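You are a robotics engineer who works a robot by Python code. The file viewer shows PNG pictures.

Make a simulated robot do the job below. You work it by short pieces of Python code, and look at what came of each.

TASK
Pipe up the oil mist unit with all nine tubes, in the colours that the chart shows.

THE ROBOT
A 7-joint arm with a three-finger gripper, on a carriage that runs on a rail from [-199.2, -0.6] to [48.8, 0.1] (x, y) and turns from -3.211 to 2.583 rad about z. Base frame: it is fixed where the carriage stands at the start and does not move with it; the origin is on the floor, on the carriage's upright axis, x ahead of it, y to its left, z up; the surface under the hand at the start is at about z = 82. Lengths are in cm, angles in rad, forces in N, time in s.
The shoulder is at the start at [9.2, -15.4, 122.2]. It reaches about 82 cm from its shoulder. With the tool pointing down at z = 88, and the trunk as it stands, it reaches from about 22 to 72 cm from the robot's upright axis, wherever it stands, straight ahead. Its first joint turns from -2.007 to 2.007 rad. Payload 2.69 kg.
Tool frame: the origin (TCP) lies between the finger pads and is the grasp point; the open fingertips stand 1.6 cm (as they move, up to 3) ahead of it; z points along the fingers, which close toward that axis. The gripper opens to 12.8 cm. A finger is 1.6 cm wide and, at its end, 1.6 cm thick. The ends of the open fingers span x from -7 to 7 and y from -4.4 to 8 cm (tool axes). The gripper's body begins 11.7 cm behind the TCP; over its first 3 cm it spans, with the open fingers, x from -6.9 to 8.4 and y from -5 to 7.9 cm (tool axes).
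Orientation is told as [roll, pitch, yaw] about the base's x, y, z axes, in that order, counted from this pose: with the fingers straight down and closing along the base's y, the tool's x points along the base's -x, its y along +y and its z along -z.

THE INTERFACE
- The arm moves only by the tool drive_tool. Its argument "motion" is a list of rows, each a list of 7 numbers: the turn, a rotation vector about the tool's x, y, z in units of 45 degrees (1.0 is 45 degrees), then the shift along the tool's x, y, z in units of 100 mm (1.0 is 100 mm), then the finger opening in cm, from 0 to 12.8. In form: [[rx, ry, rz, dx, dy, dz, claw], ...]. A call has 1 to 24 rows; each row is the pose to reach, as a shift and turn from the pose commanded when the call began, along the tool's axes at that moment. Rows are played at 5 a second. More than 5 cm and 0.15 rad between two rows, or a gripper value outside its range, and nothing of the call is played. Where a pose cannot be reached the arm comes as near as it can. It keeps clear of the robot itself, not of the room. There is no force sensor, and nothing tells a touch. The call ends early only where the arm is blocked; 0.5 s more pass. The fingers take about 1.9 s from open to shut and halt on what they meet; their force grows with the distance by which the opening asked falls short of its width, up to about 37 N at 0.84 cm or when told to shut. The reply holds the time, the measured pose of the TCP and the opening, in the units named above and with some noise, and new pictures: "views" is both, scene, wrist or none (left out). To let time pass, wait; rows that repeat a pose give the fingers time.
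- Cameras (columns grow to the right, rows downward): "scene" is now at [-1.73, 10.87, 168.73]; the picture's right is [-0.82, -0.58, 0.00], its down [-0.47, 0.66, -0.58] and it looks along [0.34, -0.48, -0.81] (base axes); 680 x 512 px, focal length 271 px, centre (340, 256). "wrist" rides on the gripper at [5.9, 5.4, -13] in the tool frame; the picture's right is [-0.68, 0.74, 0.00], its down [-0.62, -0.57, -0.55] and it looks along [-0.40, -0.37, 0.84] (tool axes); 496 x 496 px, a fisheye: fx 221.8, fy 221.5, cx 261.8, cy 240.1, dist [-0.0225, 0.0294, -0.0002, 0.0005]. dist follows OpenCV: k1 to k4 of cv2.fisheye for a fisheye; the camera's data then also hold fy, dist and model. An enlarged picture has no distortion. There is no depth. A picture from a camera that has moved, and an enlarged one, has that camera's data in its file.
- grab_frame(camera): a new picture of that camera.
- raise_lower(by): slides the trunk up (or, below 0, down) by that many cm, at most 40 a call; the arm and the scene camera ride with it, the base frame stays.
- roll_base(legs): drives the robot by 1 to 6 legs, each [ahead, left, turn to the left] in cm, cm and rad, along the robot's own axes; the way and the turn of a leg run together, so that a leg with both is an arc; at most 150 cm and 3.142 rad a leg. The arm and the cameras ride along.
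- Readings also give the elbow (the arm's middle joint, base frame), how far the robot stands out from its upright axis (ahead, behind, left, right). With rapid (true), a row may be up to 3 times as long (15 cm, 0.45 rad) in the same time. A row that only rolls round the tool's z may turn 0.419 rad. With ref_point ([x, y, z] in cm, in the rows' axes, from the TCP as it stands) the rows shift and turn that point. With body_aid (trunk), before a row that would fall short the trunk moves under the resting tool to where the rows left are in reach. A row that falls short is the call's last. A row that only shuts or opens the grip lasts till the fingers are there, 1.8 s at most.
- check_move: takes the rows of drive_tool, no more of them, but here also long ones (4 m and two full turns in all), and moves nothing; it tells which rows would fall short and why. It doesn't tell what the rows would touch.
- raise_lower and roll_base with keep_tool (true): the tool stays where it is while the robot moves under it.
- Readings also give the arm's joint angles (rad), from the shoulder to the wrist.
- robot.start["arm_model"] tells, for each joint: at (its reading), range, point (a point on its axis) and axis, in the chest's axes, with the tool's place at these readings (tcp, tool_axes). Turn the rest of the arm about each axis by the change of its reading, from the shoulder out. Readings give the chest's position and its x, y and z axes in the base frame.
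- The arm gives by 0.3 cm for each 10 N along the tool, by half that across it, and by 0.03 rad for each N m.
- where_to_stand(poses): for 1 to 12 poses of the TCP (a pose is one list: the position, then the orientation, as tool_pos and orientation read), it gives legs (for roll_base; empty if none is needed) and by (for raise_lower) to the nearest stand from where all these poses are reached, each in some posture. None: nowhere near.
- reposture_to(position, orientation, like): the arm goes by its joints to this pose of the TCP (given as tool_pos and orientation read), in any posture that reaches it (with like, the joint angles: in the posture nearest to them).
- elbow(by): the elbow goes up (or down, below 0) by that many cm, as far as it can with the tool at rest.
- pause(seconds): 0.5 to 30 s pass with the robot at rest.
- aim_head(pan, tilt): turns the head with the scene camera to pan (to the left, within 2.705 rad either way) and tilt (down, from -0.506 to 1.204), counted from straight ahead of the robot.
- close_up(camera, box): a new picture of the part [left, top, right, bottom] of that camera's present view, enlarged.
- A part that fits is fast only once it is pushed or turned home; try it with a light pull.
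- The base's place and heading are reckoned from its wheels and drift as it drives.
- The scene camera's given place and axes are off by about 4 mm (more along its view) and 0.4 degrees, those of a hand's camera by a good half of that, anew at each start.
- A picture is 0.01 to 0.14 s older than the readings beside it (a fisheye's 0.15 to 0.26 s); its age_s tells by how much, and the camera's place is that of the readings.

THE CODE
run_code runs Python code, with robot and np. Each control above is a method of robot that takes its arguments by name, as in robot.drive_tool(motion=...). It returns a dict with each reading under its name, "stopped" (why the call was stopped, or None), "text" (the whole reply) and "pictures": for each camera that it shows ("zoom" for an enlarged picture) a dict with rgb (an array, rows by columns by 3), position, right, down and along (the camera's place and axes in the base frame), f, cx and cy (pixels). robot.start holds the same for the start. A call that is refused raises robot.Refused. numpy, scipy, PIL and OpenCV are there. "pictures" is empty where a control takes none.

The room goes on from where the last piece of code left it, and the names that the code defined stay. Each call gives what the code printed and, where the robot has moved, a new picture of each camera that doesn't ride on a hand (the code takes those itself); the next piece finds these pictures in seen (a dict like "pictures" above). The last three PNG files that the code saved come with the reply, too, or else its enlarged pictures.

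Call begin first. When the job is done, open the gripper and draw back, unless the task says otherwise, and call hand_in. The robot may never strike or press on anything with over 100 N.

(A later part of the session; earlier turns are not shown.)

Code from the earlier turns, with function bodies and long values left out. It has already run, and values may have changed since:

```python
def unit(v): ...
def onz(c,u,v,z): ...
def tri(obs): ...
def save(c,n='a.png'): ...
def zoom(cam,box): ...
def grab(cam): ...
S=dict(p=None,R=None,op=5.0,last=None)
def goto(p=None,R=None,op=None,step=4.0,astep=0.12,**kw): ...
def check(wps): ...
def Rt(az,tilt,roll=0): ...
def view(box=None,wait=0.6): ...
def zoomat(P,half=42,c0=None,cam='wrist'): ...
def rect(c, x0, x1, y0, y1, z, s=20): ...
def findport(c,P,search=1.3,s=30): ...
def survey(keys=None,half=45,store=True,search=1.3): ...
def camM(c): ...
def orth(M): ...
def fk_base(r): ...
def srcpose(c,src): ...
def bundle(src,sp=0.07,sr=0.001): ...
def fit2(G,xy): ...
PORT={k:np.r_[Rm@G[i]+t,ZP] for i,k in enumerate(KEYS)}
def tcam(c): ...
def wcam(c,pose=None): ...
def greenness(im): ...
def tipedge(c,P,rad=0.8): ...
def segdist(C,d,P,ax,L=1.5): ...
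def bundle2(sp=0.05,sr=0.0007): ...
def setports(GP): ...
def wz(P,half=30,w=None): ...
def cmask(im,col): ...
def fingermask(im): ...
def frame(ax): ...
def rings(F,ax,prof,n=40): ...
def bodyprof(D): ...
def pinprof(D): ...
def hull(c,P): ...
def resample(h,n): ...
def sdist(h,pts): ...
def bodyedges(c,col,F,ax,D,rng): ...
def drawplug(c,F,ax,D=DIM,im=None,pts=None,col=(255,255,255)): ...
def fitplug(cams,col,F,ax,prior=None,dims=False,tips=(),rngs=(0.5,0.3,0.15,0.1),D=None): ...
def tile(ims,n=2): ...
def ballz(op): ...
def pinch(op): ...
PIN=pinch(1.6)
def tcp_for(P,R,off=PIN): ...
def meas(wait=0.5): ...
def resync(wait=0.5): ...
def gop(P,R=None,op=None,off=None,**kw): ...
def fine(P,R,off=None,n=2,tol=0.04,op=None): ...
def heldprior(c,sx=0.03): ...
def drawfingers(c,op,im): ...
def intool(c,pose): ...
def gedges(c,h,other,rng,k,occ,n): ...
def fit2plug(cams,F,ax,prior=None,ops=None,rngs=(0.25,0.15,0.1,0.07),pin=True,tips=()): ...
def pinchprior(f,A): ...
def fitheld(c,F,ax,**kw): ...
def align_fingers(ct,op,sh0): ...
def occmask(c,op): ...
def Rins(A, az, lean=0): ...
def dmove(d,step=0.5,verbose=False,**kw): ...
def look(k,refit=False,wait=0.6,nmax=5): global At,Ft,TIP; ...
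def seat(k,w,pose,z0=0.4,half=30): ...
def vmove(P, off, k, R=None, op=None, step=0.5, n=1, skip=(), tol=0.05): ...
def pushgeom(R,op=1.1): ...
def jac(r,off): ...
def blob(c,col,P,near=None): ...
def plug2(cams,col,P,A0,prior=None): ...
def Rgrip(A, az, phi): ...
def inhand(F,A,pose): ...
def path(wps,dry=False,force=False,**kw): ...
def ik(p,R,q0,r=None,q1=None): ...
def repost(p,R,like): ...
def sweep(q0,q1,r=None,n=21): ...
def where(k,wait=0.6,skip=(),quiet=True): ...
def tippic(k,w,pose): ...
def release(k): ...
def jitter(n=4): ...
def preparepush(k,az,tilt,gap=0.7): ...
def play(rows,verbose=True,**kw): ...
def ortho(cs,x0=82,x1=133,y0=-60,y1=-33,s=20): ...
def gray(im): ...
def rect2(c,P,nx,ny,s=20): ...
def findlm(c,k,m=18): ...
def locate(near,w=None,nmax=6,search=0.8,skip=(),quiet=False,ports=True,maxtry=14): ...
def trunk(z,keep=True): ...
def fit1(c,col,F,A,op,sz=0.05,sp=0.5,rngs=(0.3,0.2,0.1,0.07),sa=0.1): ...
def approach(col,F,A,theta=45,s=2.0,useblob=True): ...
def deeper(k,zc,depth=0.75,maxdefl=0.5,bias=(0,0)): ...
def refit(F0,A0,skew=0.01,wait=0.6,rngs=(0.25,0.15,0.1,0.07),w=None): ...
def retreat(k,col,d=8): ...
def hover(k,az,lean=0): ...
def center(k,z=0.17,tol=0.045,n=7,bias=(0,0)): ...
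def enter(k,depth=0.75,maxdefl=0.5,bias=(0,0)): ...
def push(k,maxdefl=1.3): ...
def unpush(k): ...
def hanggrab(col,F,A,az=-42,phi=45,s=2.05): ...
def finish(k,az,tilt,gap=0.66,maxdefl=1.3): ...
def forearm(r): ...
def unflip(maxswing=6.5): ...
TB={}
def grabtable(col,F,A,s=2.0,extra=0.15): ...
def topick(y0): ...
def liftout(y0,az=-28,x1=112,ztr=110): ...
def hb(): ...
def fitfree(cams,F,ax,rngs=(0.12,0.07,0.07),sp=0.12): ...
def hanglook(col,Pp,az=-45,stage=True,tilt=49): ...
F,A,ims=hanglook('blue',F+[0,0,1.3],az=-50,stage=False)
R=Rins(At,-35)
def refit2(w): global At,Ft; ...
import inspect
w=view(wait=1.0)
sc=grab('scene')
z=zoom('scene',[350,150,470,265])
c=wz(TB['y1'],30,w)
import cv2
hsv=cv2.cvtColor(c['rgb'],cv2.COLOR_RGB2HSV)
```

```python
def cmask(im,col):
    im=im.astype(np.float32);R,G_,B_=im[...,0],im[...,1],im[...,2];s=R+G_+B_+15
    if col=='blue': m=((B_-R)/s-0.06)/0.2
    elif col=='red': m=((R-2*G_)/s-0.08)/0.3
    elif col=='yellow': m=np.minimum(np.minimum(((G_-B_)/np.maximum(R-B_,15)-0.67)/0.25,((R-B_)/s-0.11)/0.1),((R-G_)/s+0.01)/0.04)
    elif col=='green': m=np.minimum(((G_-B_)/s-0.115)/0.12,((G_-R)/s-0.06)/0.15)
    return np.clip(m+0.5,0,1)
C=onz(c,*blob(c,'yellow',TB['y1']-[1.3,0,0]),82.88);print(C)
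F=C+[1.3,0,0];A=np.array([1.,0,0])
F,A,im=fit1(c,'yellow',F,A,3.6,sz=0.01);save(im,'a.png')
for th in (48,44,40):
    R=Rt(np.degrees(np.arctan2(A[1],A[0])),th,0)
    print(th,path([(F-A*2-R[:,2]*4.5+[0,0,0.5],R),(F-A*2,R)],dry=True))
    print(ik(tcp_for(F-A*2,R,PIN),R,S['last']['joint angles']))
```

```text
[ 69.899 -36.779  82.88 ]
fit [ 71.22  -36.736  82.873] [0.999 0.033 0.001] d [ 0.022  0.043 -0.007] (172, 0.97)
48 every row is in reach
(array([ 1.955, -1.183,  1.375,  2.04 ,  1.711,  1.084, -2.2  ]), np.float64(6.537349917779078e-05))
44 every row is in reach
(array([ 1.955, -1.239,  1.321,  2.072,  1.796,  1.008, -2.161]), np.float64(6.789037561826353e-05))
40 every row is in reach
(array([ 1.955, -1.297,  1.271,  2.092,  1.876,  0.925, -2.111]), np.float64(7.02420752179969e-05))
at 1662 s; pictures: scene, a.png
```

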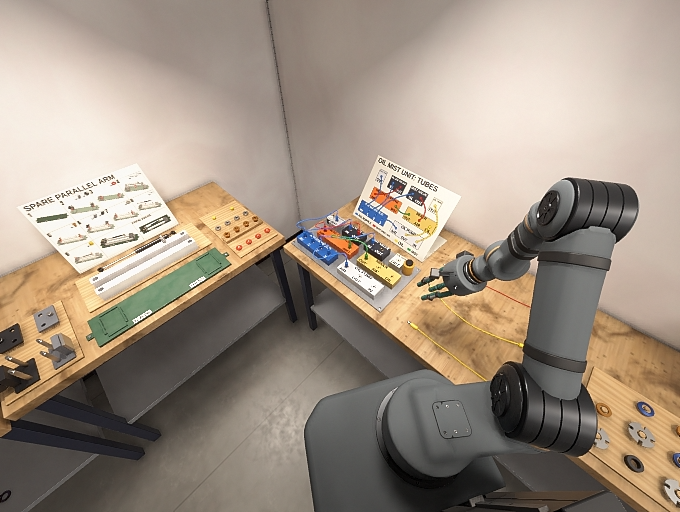

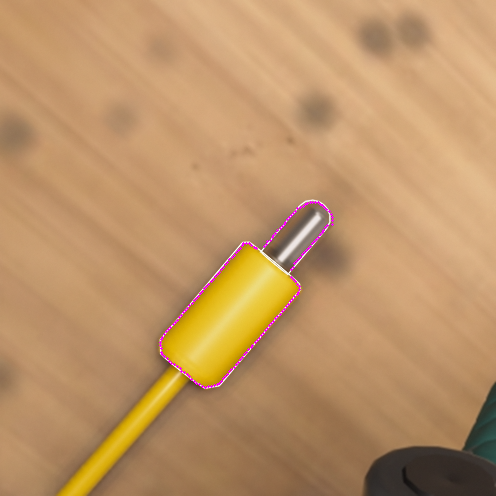

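```python
F,A,ims=approach('yellow',F,A,theta=48)
print(S['last']['joint angles'],S['last']['chest position'])
save(tile(ims,2),'a.png')
```

```text
fit [ 70.941 -36.667  82.87 ] [ 1.     0.008 -0.002] d [-0.254 -0.005 -0.003] (155, 1.0)
fine err [-0.103  0.107  0.008] 0.006
fit [ 71.054 -36.603  82.806] [ 1.     0.003 -0.004] d [ 0.113  0.063 -0.064] (124, 0.97)
  s 2.17  lateral 0.10  outward 0.53  phi 42.1  skew -0.009
[0.501, 1.131, 1.381, 2.08, 1.045, 0.796, -2.192] [48.36, 0.15, 125.6]
at 1672 s; pictures: scene, a.png
```

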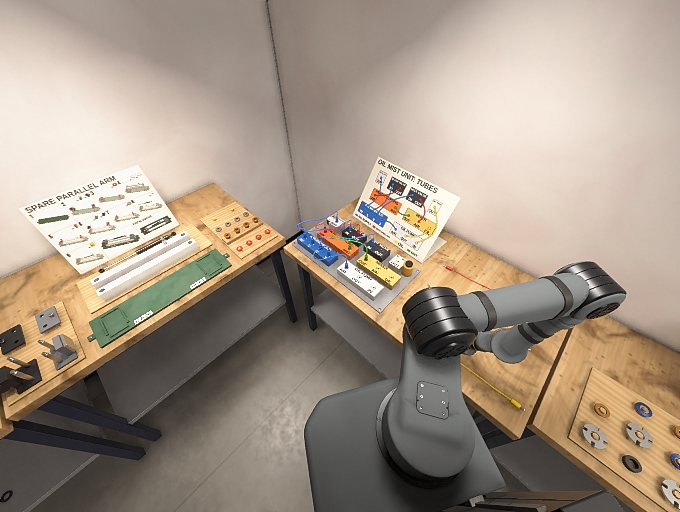

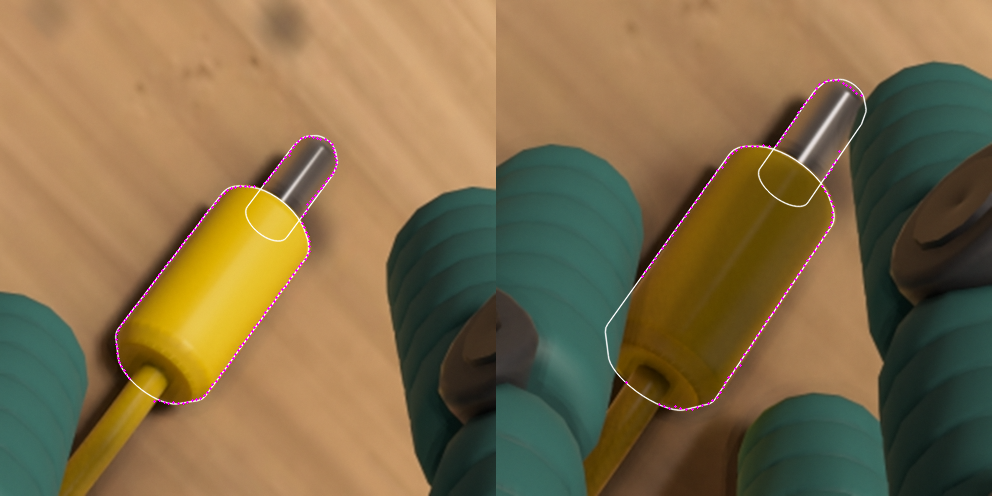

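```python
Ft,At,ims=grabtable('yellow',F,A)
print(S['last']['joint angles'],S['last']['elbow'])
save(tile(ims,2),'a.png')
```

```text
fk-cmd [ 0.062 -0.01   0.16 ]
fit [ 71.102 -36.647  82.819] [ 1.     0.006 -0.004] d [ 0.048 -0.044  0.013] (91, 0.98)
  s 1.98  lateral -0.04  outward 0.17  phi 42.0  skew -0.005
  s 2.15  lateral -0.03  outward 0.26  phi 42.0  skew -0.002
  open 1.55 tip [-0.038  1.392  5.117] (76, 1.0)
[0.49, 1.141, 1.312, 2.138, 1.033, 0.803, -2.18] [45.03, -40.04, 129.64]
at 1682 s; pictures: scene, a.png
```

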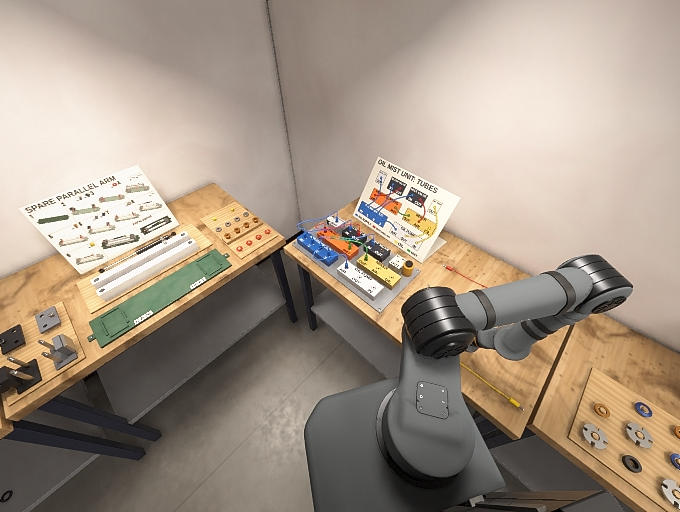

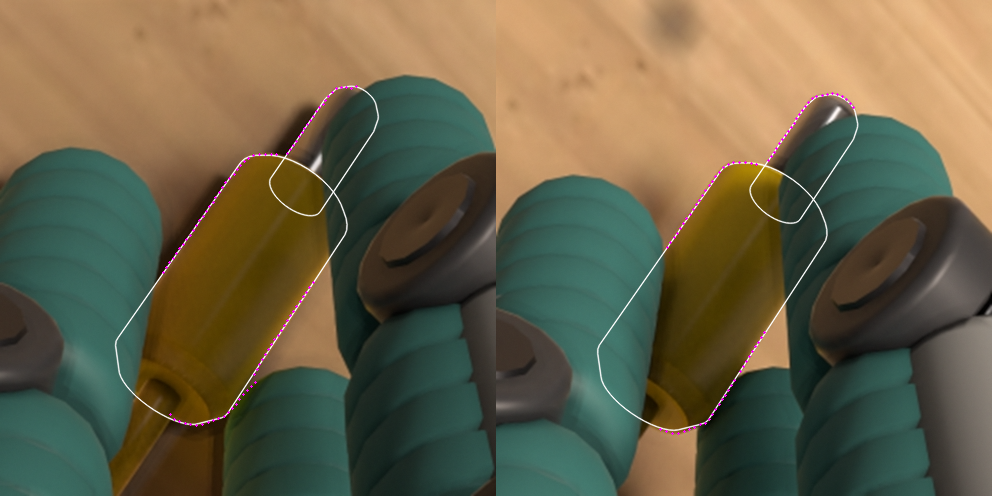

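```python
P=S['p']+S['R']@PIN;y0=-39;y1=-42
path([([P[0]-1,y0,97],Rt(0,32,0)),([68,y1,109],Rt(0,14,-10)),([65,y1,115],Rt(0,5,-25))],step=1.8,astep=0.08,verbose=False)
print(S['last']['joint angles'])
path([([64,y1,122],Rt(0,0,-30))],step=0.6,astep=0.08,verbose=False)
r=robot.pause(seconds=1.0);S['last']=r;sc=grab('scene');z1=zoomat([66,y0,98],130,sc,'scene');save(z1,'a.png')
print(S['last']['joint angles'],S['last']['chest position'])
az=-38;x1=88
print(path([([72,-38,122.5],Rt(45,0,0)),([82,-26,122.5],Rt(75,0,0)),([87,-20,120],Rt(az,0,180)),([x1,-20,117],Rt(az,20,180))],step=1.5,astep=0.09,dry=True))
```

```text
[0.436, 0.56, 0.014, 2.094, -0.232, 1.216, -0.796]
[0.421, 0.52, -0.04, 1.848, -0.466, 1.59, -0.909] [48.47, 0.13, 125.66]
every row is in reach
at 1693 s; pictures: scene, a.png
```

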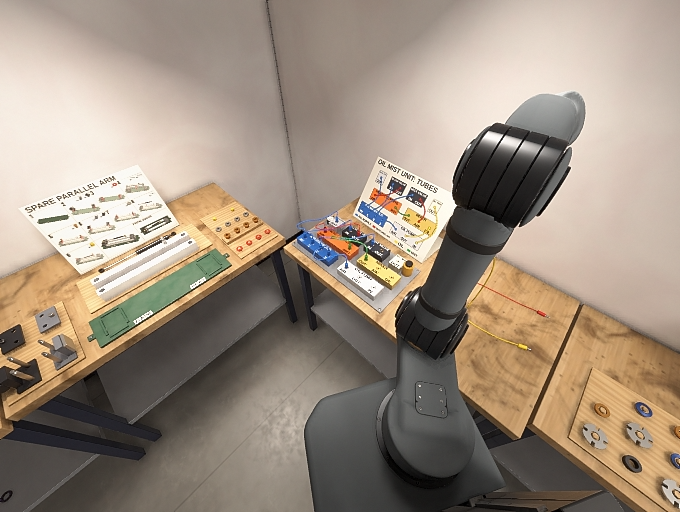

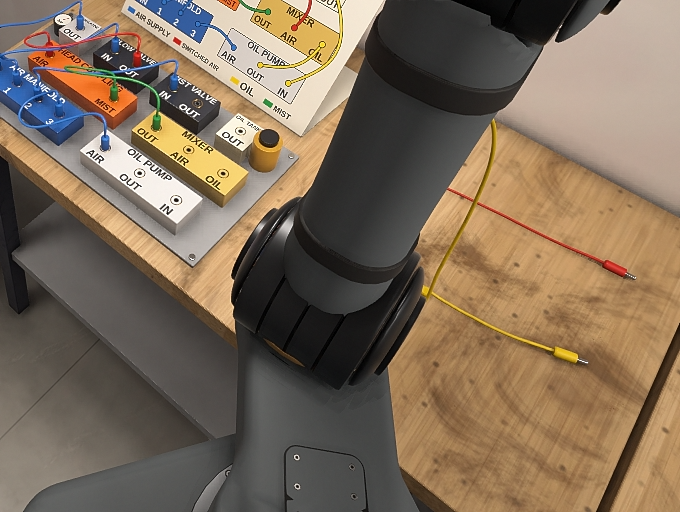

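```python
path([([72,-38,122.5],Rt(45,0,0)),([82,-26,122.5],Rt(75,0,0)),([87,-20,120],Rt(az,0,180)),([x1,-20,117],Rt(az,20,180))],step=1.5,astep=0.09,verbose=False)
print(S['last']['joint angles'],S['last']['chest position'])
trunk(108,keep=False)
R=Rins(At,az)
path([([x1,-22,97],R)],step=1.5,astep=0.06)
w=view(wait=1.0);save(w,'a.png')
sc=grab('scene');z1=zoomat([92,-28,82],110,sc,'scene');save(z1,'b.png')
px=96.5;k='pOUT'
print(path([([px-7,-32,95.5],R),([px-4,-37,95],R),(PORT[k]+[-0.7,0.3,7.5],R),(PORT[k]+[0,0,3],R)],step=1.2,dry=True))
```

```text
[0.347, -1.016, -0.326, 2.428, -0.59, 0.949, -0.826] [48.32, 0.23, 125.79]
at [ 86.33 -20.65  98.06] err [ 0.005  0.039 -0.108] 0.005 open 1.55 q [ 0.897 -1.976 -0.007  2.58  -1.482  0.827  0.468]
every row is in reach
at 1713 s; pictures: scene, a.png, b.png
```

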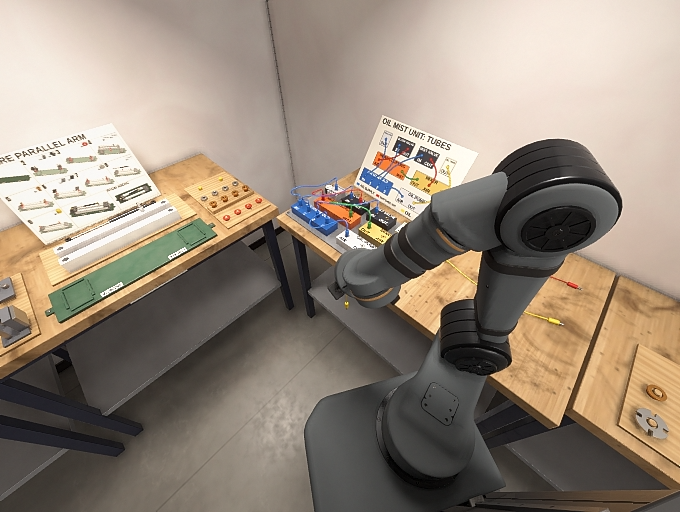

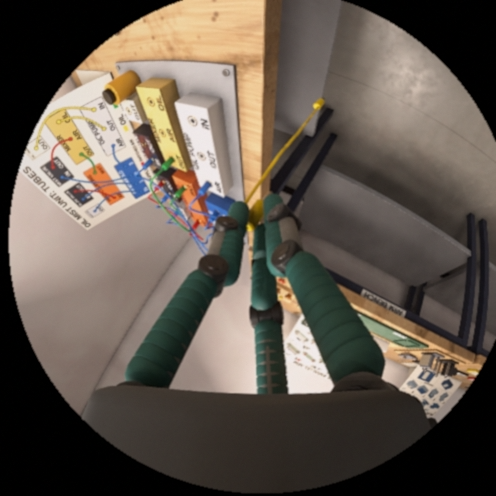

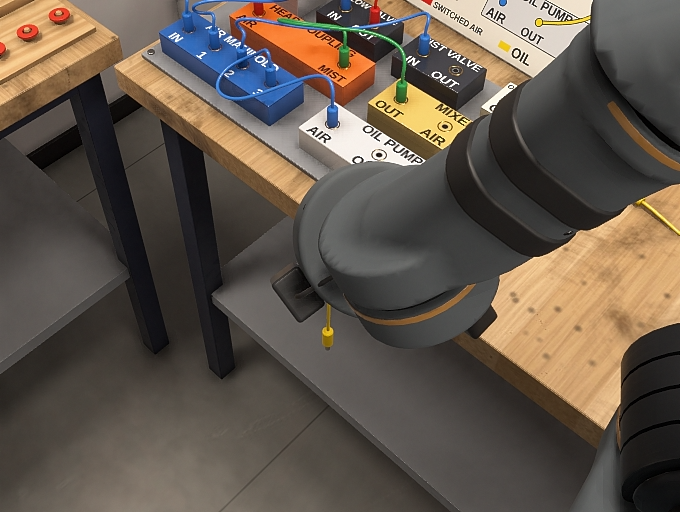

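```python
print(tri([(z1,328,337),(wcam(w),318,105)]))
path([([px-7,-32,95.5],R),([px-4,-37,95],R),(PORT[k]+[-0.7,0.3,7.5],R)],step=1.2)
w=view(wait=1.5);save(w,'b.png')
Ft,At,im=refit(Ft,At,0.0007,w=w,rngs=(0.15,0.1,0.07))
e,ims0=hover(k,az)
save(tile([im]+ims0,3),'a.png')
```

```text
(array([ 90.852, -25.161,  70.598]), [0.1020478864459856, 0.10204788644599991])
at [ 94.   -36.5   95.03] err [-0.112 -0.164 -0.017] 0.005 open 1.55 q [ 1.229 -1.56   0.384  2.162 -1.927  0.354  0.529]
  s 2.11  lateral -0.03  outward 0.30  phi 45.0  skew -0.002
  open 1.55 tip [-0.038  1.486  5.001] (71, 1.0)
locate [('pOUT', 0.7), ('pO', 0.7), ('PUMP', 0.7), ('OILp', 0.8), ('pIN', 0.3), ('xAIR', 0.3)] dp [ 0.137 -0.097  0.112] dr [-0.016 -1.51   0.487]
locate [('pOUT', 1.1), ('pO', 1.2), ('PUMP', 1.1), ('pIN', 0.1), ('xAIR', 0.5), ('xA', 1.2)] dp [-0.024 -0.141  0.029] dr [0.334 0.184 0.128]
tip rel port [-0.004  0.009  0.633] axis [ 0.  0. -1.] q [ 1.539 -1.869  0.602  2.004 -2.227  0.426  0.798]
at 1730 s; pictures: scene, b.png, a.png
```

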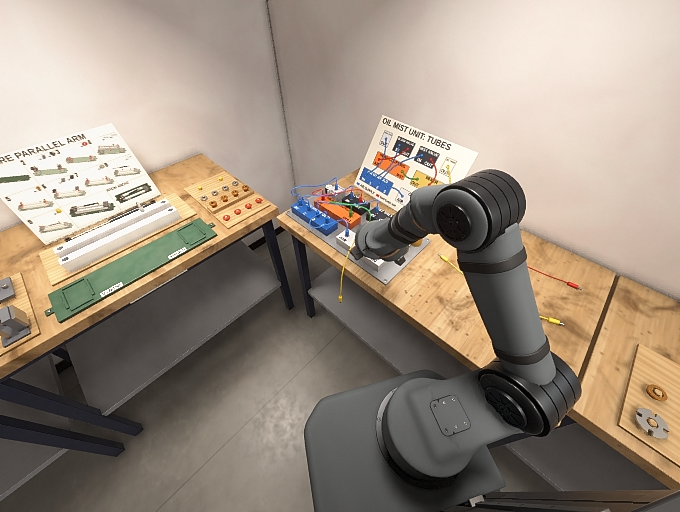

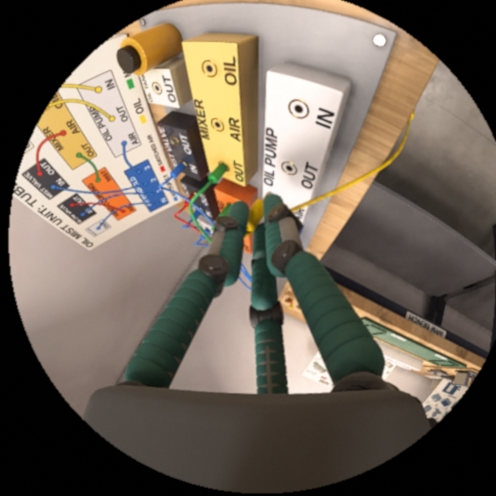

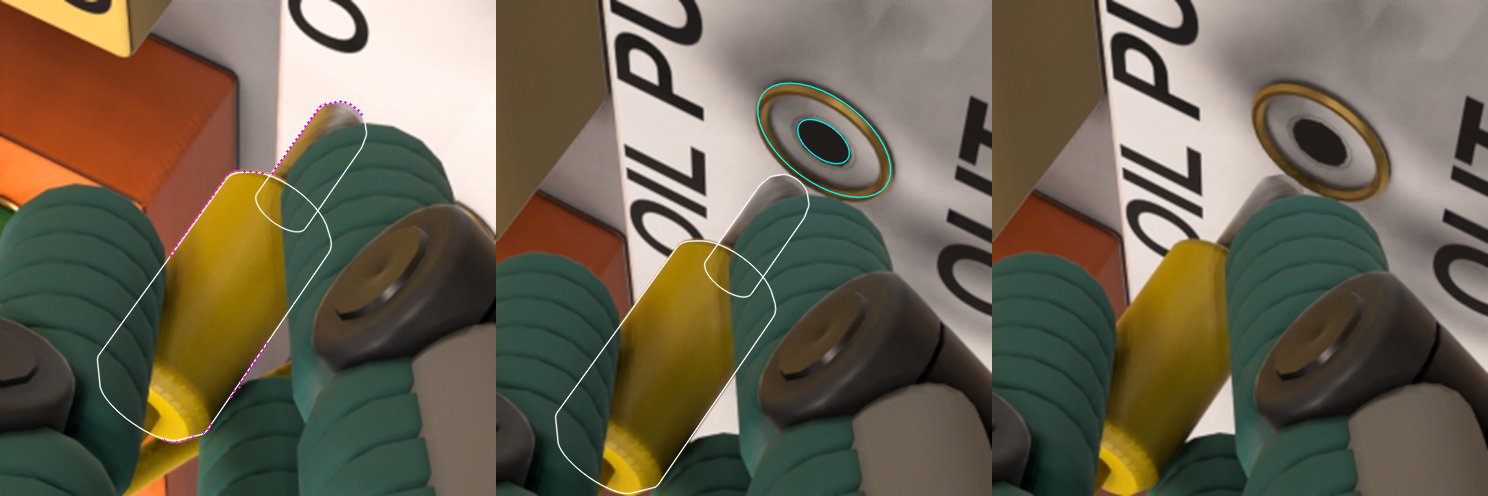

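```python
ok,e,ims=enter('pOUT',0.76,bias=hb())
print(ok,e)
if ok and e[2]<-0.6: ims=ims[2:]+finish('pOUT',az,40)
save(tile(ims,3),'a.png')
```

```text
c [ 0.092 -0.035  0.646]
 c [0.006 0.029 0.201]
tip [ 0.082 -0.05  -0.147] defl 0.07 1.55
tip [ 0.05  -0.038 -0.368] defl 0.07 1.55
tip [ 0.04  -0.028 -0.641] defl 0.02 1.55
tip [ 0.003  0.005 -0.752] defl 0.13 1.55
True [ 0.003  0.005 -0.752]
locate [('pO', 0.5), ('PUMP', 0.6), ('OILp', 0.4), ('pIN', 0.4), ('xAIR', 0.6), ('xA', 1.0)] dp [-0.001 -0.14   0.066] dr [ 0.948 -2.926 -0.747]
pinch [ 0.058 -0.074  4.421] 1.09 [ 1.302 -1.616  0.51   2.065 -1.948  0.325  0.555]
seat pOUT [0.007 0.038 0.597] [-0.019 -0.021 -1.   ] (71, 1.0)
pinch [ 0.02  -0.066  3.897] defl 0.14 gap~0.69 1.09
pinch [-0.136  0.101  3.835] defl 0.34 gap~0.63 1.09
pinch [-0.029  0.109  3.743] defl 0.52 gap~0.59 1.14
pinch [-0.086  0.069  3.677] defl 0.63 gap~0.52 1.14
pinch [-0.059  0.121  3.636] defl 0.76 gap~0.48 1.14
pinch [-0.006  0.045  3.563] defl 0.85 gap~0.40 1.14
pinch [-0.013 -0.01   3.143] defl 0.60 gap~-0.01 1.14
pinch [-0.042 -0.025  3.121] defl 0.75 gap~-0.04 1.14
HOME
locate [('PUMP', 0.6), ('OILp', 0.4), ('pIN', 0.8), ('xAIR', 0.6), ('xA', 0.8), ('pI', 0.8)] dp [-0.017 -0.201  0.156] dr [ 1.08  -2.057 -0.196]
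seat pOUT [-0.01  -0.018  0.036] [-0.003  0.012 -1.   ] (80, 0.86)
at 1776 s; pictures: scene, a.png
```

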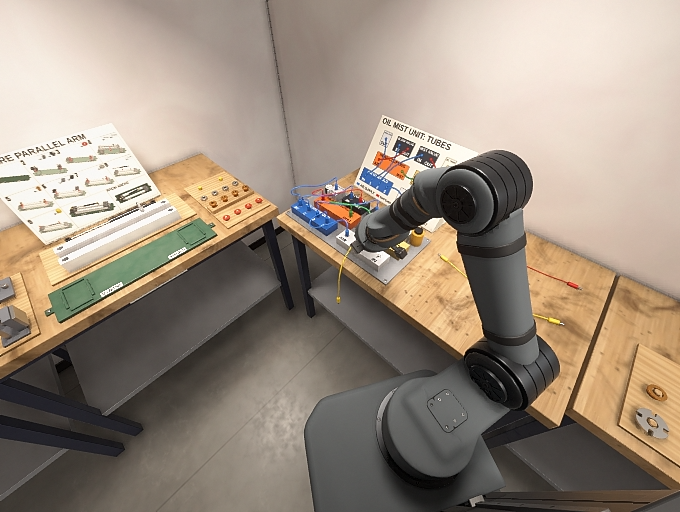

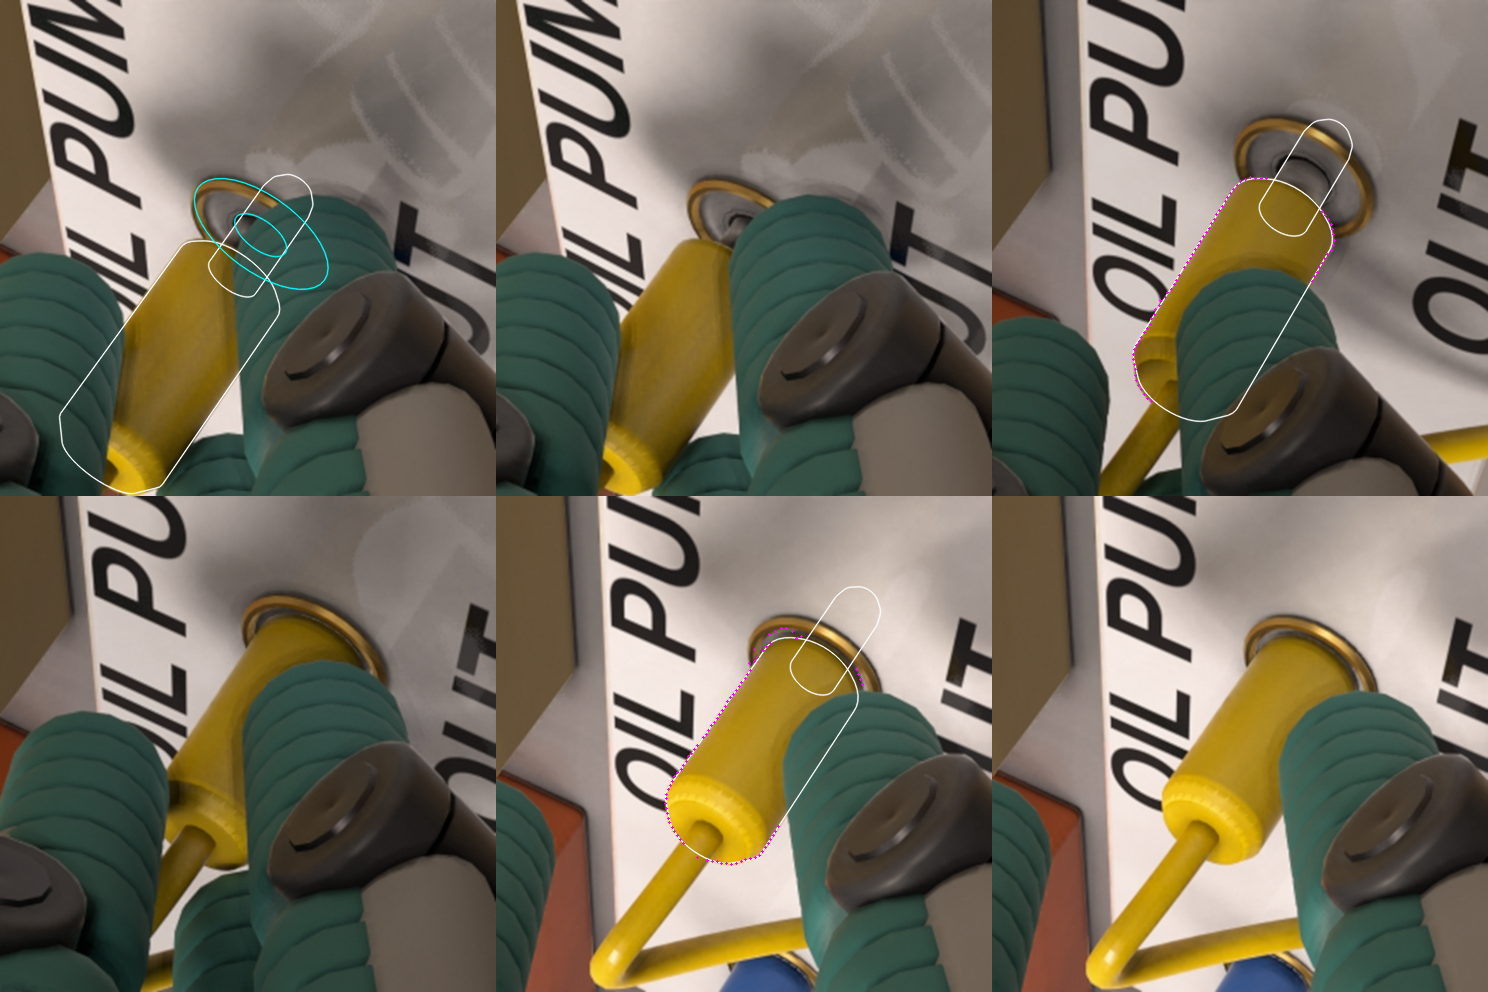

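```python
retreat('pOUT','yellow',9)
path([([88,-36,104],Rt(-35,25,180))],step=3,verbose=False)
S['op']=3.6
topick(-58)
w=view(wait=1.0);save(w,'b.png')
ims=[]
for nm,col,A0 in (('r2','red',[0.99,0.14,0]),('y2','yellow',[0.95,-0.31,0])):
    A0=unit(A0);c=wz(TB[nm]-A0*0.8,34,w)
    try:
        C=onz(c,*blob(c,col,TB[nm]-A0*1.3),82.88);F,A,im=fit1(c,col,C+A0*1.3,A0,3.6,sz=0.01);ims.append(im);TB[nm+'F']=F;TB[nm+'A']=A
    except Exception as ex: print(nm,ex);ims.append(c['rgb'])
save(tile(ims,2),'a.png');print(S['last']['joint angles'])
```

```text
r2 min() iterable argument is empty
fit [ 75.558 -55.715  82.874] [ 0.982 -0.187  0.001] d [ 0.025  0.15  -0.006] (166, 0.93)
[1.463, -0.724, 0.939, 1.539, 0.59, 0.791, -0.553]
at 1792 s; pictures: scene, b.png, a.png
```

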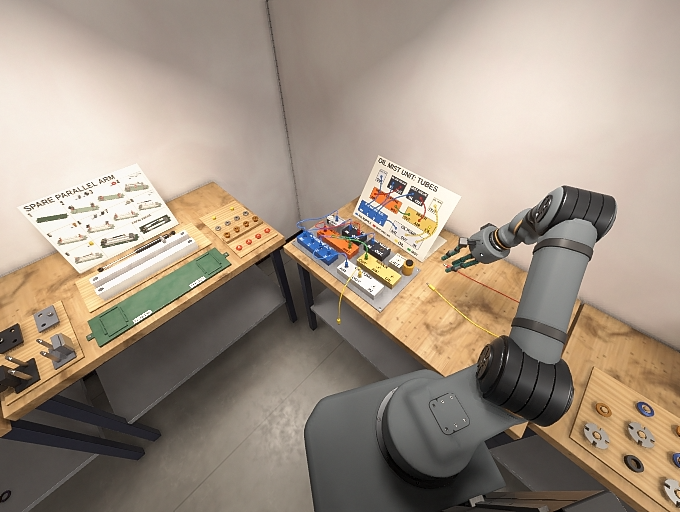

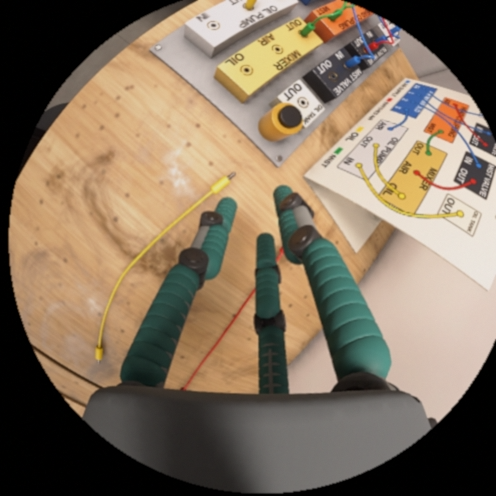

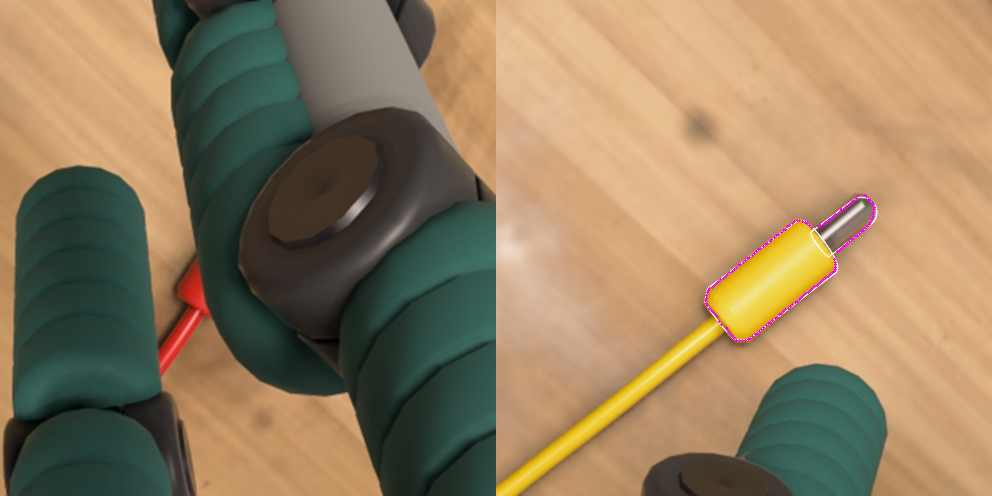

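```python
r0=S['last'];print(r0['chest position'])
Pp=TB['r2']-np.array([0.99,0.14,0])*1.6
for zt in (125,115,110,106):
    rr=dict(r0);rr['chest position']=[r0['chest position'][0],r0['chest position'][1],zt]
    for azz in (8,0,-5,-10,-15,-20):
        R=Rt(azz,48,0);q,e=ik(tcp_for(Pp,R,PIN),R,r0['joint angles'],rr)
        print(zt,azz,np.round(q,2),round(e,2))
```

```text
[48.39, 0.19, 125.15]
125 8 [ 1.04  0.    1.83  0.27  0.44  1.47 -0.93] 3.96
125 0 [ 1.04  0.    1.85  0.27  0.52  1.4  -0.84] 1.89
125 -5 [ 1.04 -0.    1.86  0.27  0.56  1.36 -0.78] 0.59
125 -10 [ 1.22 -0.24  1.73  0.59  0.78  1.13 -0.81] 0.0
125 -15 [ 1.35 -0.42  1.65  0.79  0.99  0.96 -0.86] 0.0
125 -20 [ 1.45 -0.56  1.6   0.91  1.18  0.85 -0.9 ] 0.0
115 8 [ 1.04  0.    1.66  0.27  0.33  1.68 -0.88] 1.82
115 0 [ 1.17 -0.16  1.56  0.5   0.48  1.47 -0.8 ] 0.0
115 -5 [ 1.31 -0.34  1.44  0.78  0.66  1.24 -0.79] 0.0
115 -10 [ 1.39 -0.46  1.37  0.95  0.82  1.08 -0.79] 0.0
115 -15 [ 1.46 -0.57  1.32  1.08  0.98  0.95 -0.8 ] 0.0
115 -20 [ 1.54 -0.68  1.29  1.17  1.14  0.84 -0.81] 0.0
110 8 [ 1.04 -0.    1.56  0.27  0.27  1.79 -0.86] 1.24
110 0 [ 1.24 -0.26  1.4   0.65  0.49  1.46 -0.77] 0.0
110 -5 [ 1.34 -0.39  1.3   0.87  0.64  1.26 -0.74] 0.0
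110 -10 [ 1.41 -0.49  1.24  1.03  0.78  1.11 -0.73] 0.0
110 -15 [ 1.48 -0.58  1.19  1.16  0.92  0.98 -0.73] 0.0
110 -20 [ 1.54 -0.68  1.15  1.26  1.07  0.86 -0.73] 0.0
106 8 [ 1.04 -0.    1.49  0.27  0.23  1.86 -0.84] 1.01
106 0 [ 1.26 -0.28  1.3   0.7   0.46  1.49 -0.74] 0.0
106 -5 [ 1.35 -0.41  1.21  0.91  0.6   1.3  -0.7 ] 0.0
106 -10 [ 1.42 -0.5   1.14  1.06  0.73  1.14 -0.67] 0.0
106 -15 [ 1.47 -0.58  1.09  1.19  0.86  1.01 -0.66] 0.0
106 -20 [ 1.52 -0.66  1.04  1.3   1.    0.88 -0.65] 0.0
at 1792 s; pictures: none, as the robot has not moved
```

```python
trunk(110)
R=Rt(-4,48,0);A0=unit([0.99,0.14,0])
path([(TB['r2']-A0*1.5-R[:,2]*4.5+[0,0,0.5],R)],step=2)
w=view(wait=0.8);c=wz(TB['r2']-A0*0.8,30,w);save(w,'b.png')
C=onz(c,*blob(c,'red',TB['r2']-A0*1.3),82.88);F,A,im=fit1(c,'red',C+A0*1.3,A0,3.6,sz=0.01);save(im,'a.png')
print(np.degrees(np.arctan2(A[1],A[0])),S['last']['elbow'],S['last']['chest position'])
```

```text
at [ 69.6  -68.97  88.34] err [ 0.021  0.105 -0.179] 0.008 open 3.57 q [ 1.382 -0.38   1.229  0.888  0.552  1.37  -0.763]
fit [ 75.465 -69.203  82.882] [0.993 0.115 0.002] d [-0.068 -0.047  0.002] (157, 0.97)
6.582769238133928 [48.42, -45.65, 116.21] [48.39, 0.07, 109.94]
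at 1798 s; pictures: scene, b.png, a.png
```

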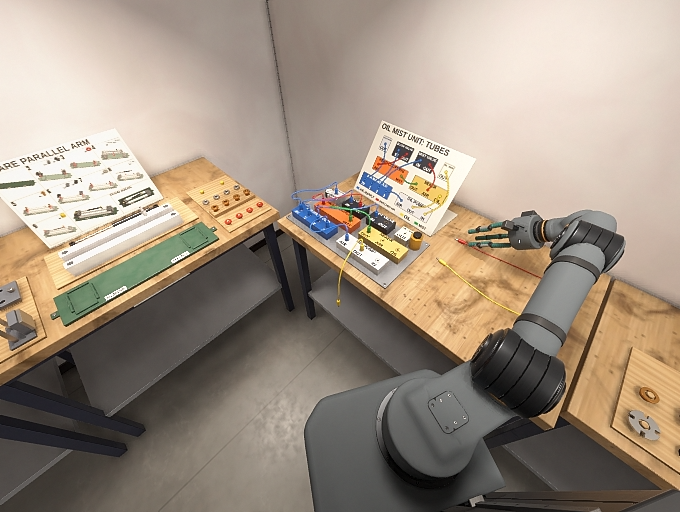

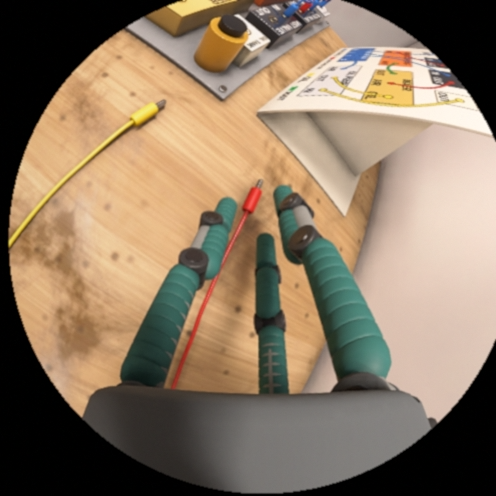

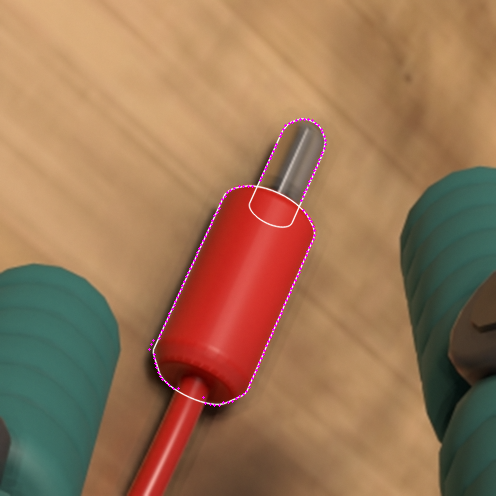

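```python
R=Rt(-3,48,0);s=1.5;Pp=F-A*s
print(path([(Pp+[0,0,2],R),(Pp,R)],dry=True))
S['p'],S['R']=c['pose']
gop(Pp+[0,0,2.0],R,op=2.7,step=1.5,verbose=False);fine(Pp+[0,0,2.0],R,n=1,tol=0.08)
gop(Pp+[0,0,0.55],R,step=0.6)
w=view(wait=0.6);c=wz(F-A*0.8,28,w);F,A,im=fit1(c,'red',F,A,2.7,sz=0.04,sp=0.1,sa=0.01);inhand(F,A,c['pose']);S['c']=c
save(im,'a.png')
```

```text
every row is in reach
fine err [ 0.044 -0.036 -0.033] 0.005
at [ 72.82 -69.3   85.62] err [0.011 0.014 0.063] 0.009 open 2.7 q [ 1.314 -0.356  1.309  0.829  0.586  1.325 -0.744]
fit [ 75.648 -69.112  82.899] [0.992 0.124 0.   ] d [0.184 0.091 0.016] (127, 0.97)
  s 1.47  lateral 0.03  outward 0.60  phi 42.1  skew 0.179
at 1801 s; pictures: scene, a.png
```

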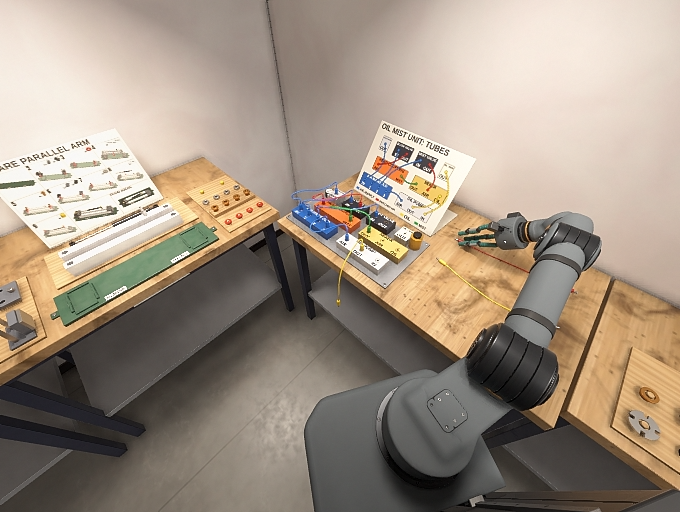

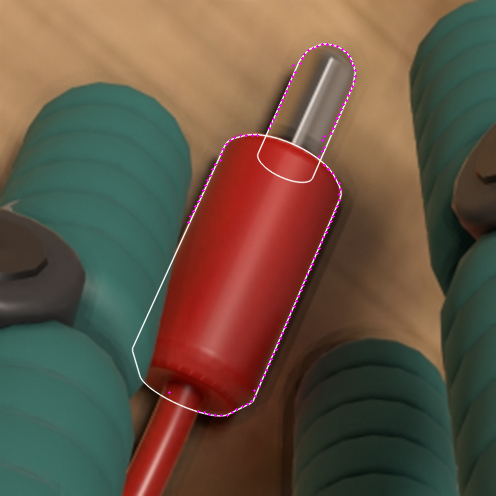

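```python
S['p'],S['R']=c['pose'];R=S['R'];Pp=F-A*s
gop(Pp+[0,0,0.3],R,op=2.3,step=0.3,verbose=False)
gop(Pp+[0,0,0.08],R,op=2.3,step=0.15,verbose=False)
goto(op=1.6,verbose=False);goto(op=1.1)
dmove([0,0,0.8],step=0.4)
P2=np.array([73.0,-64.5,Pp[2]+0.9]);R2=Rt(-12,48,0)
path([(P2,R2)],step=0.8)
w=view(wait=0.6);c=wz(P2+[0.7,0,0],32,w);ims=[c['rgb']]
save(tile(ims+[w['rgb']],2),'a.png')
```

```text
at [ 72.86 -69.23  85.19] err [-0.138  0.011  0.081] 0.008 open 1.59 q [ 1.311 -0.349  1.326  0.815  0.585  1.328 -0.757]
at [ 71.7  -64.18  86.04] err [-0.158  0.077  0.114] 0.007 open 1.59 q [ 1.588 -0.71   1.054  1.415  1.023  0.956 -0.902]
at 1811 s; pictures: scene, a.png
```

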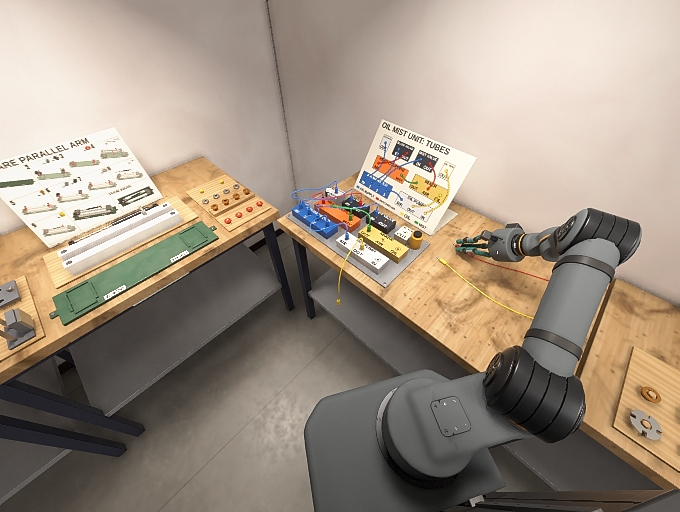

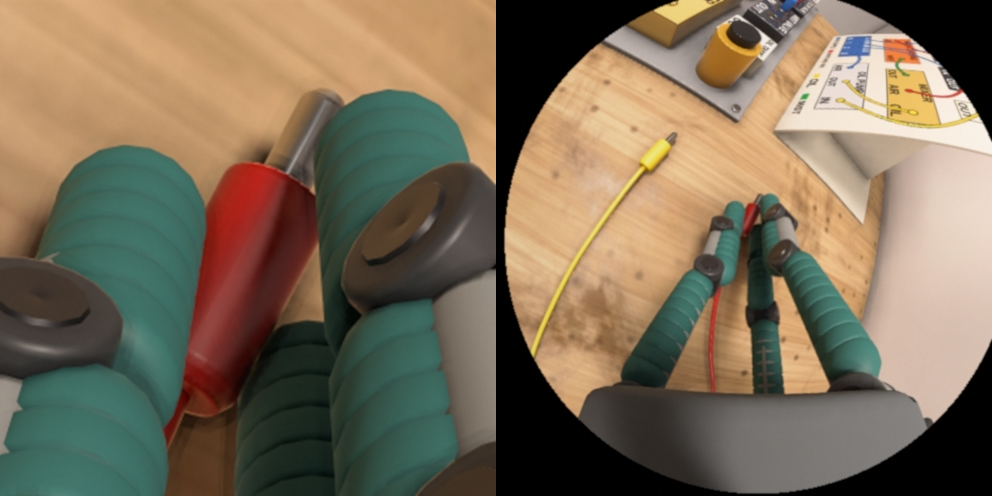

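```python
dmove([0,0,-0.6],step=0.3);goto(op=2.2,verbose=False);goto(op=3.0,verbose=False)
goto(S['p']-S['R'][:,2]*4+[0,0,1],step=1.5,verbose=False)
w=view(wait=0.8);c=wz(P2+[0.7,0,-0.9],34,w)
A0=unit([np.cos(-0.1),np.sin(-0.1),0])
C=onz(c,*blob(c,'red',P2+[0.3,0,-0.9]),82.88);F,A,im=fit1(c,'red',C+A0*1.3,A0,3.0,sz=0.01,rngs=(0.4,0.3,0.2,0.1,0.07));save(im,'a.png')
azz=np.degrees(np.arctan2(A[1],A[0]));print(azz);R=Rt(azz,48,0);print(ik(tcp_for(F-A*2,R,PIN),R,S['last']['joint angles']))
```

```text
fit [ 74.52  -64.4    82.881] [ 0.999  0.049 -0.   ] d [-0.381  0.187  0.001] (138, 0.98)
2.8151117554676013
(array([ 1.443, -0.493,  1.223,  1.044,  0.608,  1.312, -0.912]), np.float64(4.97012546984074e-05))
at 1815 s; pictures: scene, a.png
```

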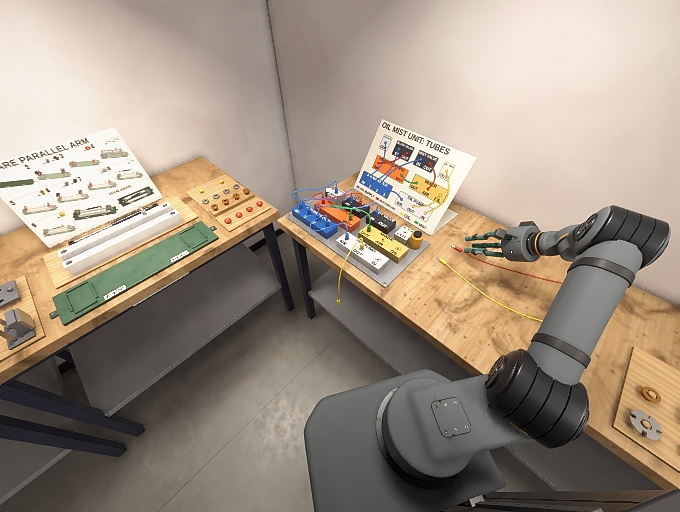

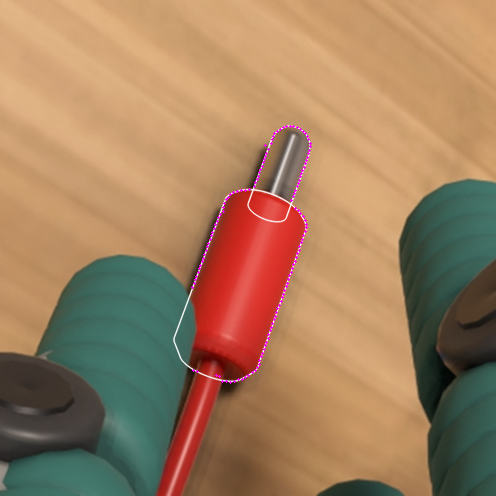

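```python
F,A,ims=approach('red',F,A,theta=48)
Ft,At,ims2=grabtable('red',F,A)
print(S['last']['joint angles'])
save(tile(ims+ims2,2),'a.png')
```

```text
fit [ 74.531 -64.498  82.882] [0.999 0.053 0.004] d [-0.033 -0.002  0.001] (156, 0.98)
fine err [0.058 0.026 0.003] 0.0009
fit [ 74.536 -64.396  82.891] [0.998 0.056 0.002] d [0.005 0.102 0.01 ] (123, 0.99)
  s 1.87  lateral -0.04  outward 0.52  phi 42.1  skew 0.000
fk-cmd [-0.096 -0.183  0.133]
fit [ 74.433 -64.459  82.891] [ 0.999  0.052 -0.   ] d [-0.103 -0.063 -0.001] (94, 0.98)
  s 2.01  lateral 0.12  outward 0.15  phi 42.2  skew -0.002
  s 2.31  lateral -0.03  outward 0.23  phi 38.5  skew -0.000
  open 1.58 tip [-0.033  1.342  5.355] (78, 0.86)
[1.435, -0.482, 1.168, 1.052, 0.571, 1.353, -0.883]
at 1832 s; pictures: scene, a.png
```

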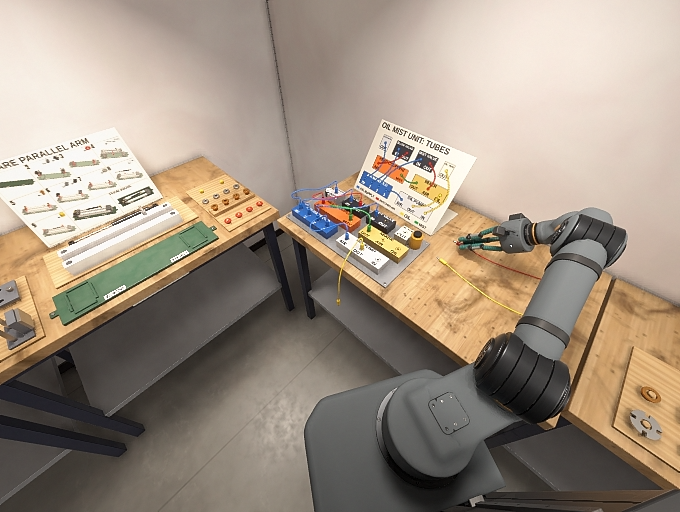

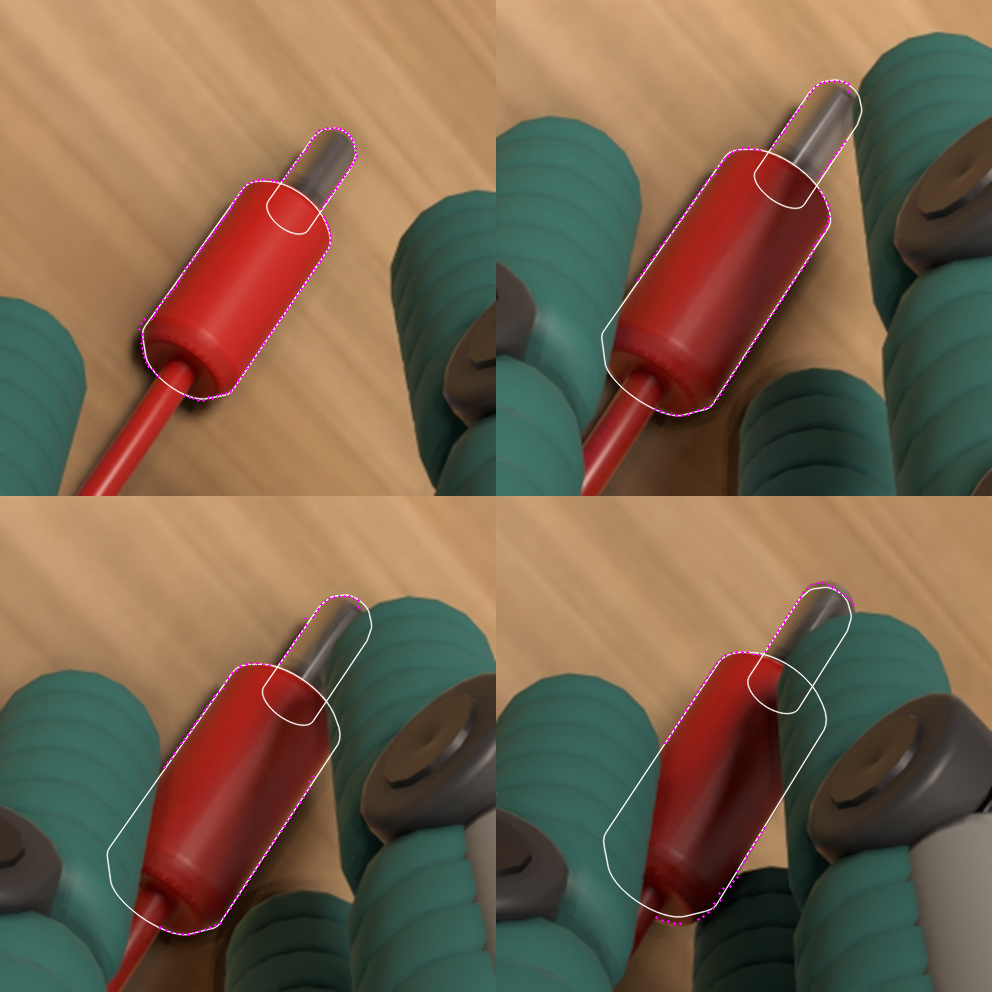

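```python
w=view(wait=0.6)
F1,A1,im1=refit(Ft,At,0.05,w=w,rngs=(0.15,0.1,0.07))
im2=refit2(w)
save(tile([im1,im2],2),'a.png')
P=S['p']+S['R']@PIN
path([([P[0]-1,-63,94],Rt(0,38,0))],step=1.5,astep=0.08)
trunk(125)
print(S['last']['joint angles'],S['last']['opening'])
y0=-62;y1=-60
print(path([([P[0]-2,y0,98],Rt(0,32,0)),([68,y1,109],Rt(0,14,-10)),([65,y1+2,115],Rt(0,5,-25)),([64,y1+4,122],Rt(0,0,-30))],dry=True))
```

```text
s 2.20  lateral -0.03  outward 0.20  phi 41.5  skew 0.026
  open 1.58 tip [0.06  1.45  5.137] (79, 0.96)
  s 2.20  lateral -0.03  outward 0.20  phi 41.5  skew 0.025
  open 1.58 tip [0.058 1.447 5.142] (79, 1.0)
  s 2.23  lateral -0.03  outward 0.22  phi 40.3  skew 0.014
  open 1.58 tip [0.021 1.394 5.213] (80, 1.0)
at [ 70.89 -62.91  96.29] err [ 0.131  0.09  -0.008] 0.002 open 1.58 q [ 1.407 -0.517  0.838  1.218  0.375  1.321 -0.586]
[1.475, -0.602, 1.169, 1.211, 0.628, 1.037, -0.768] 1.58
every row is in reach
at 1842 s; pictures: scene, a.png
```

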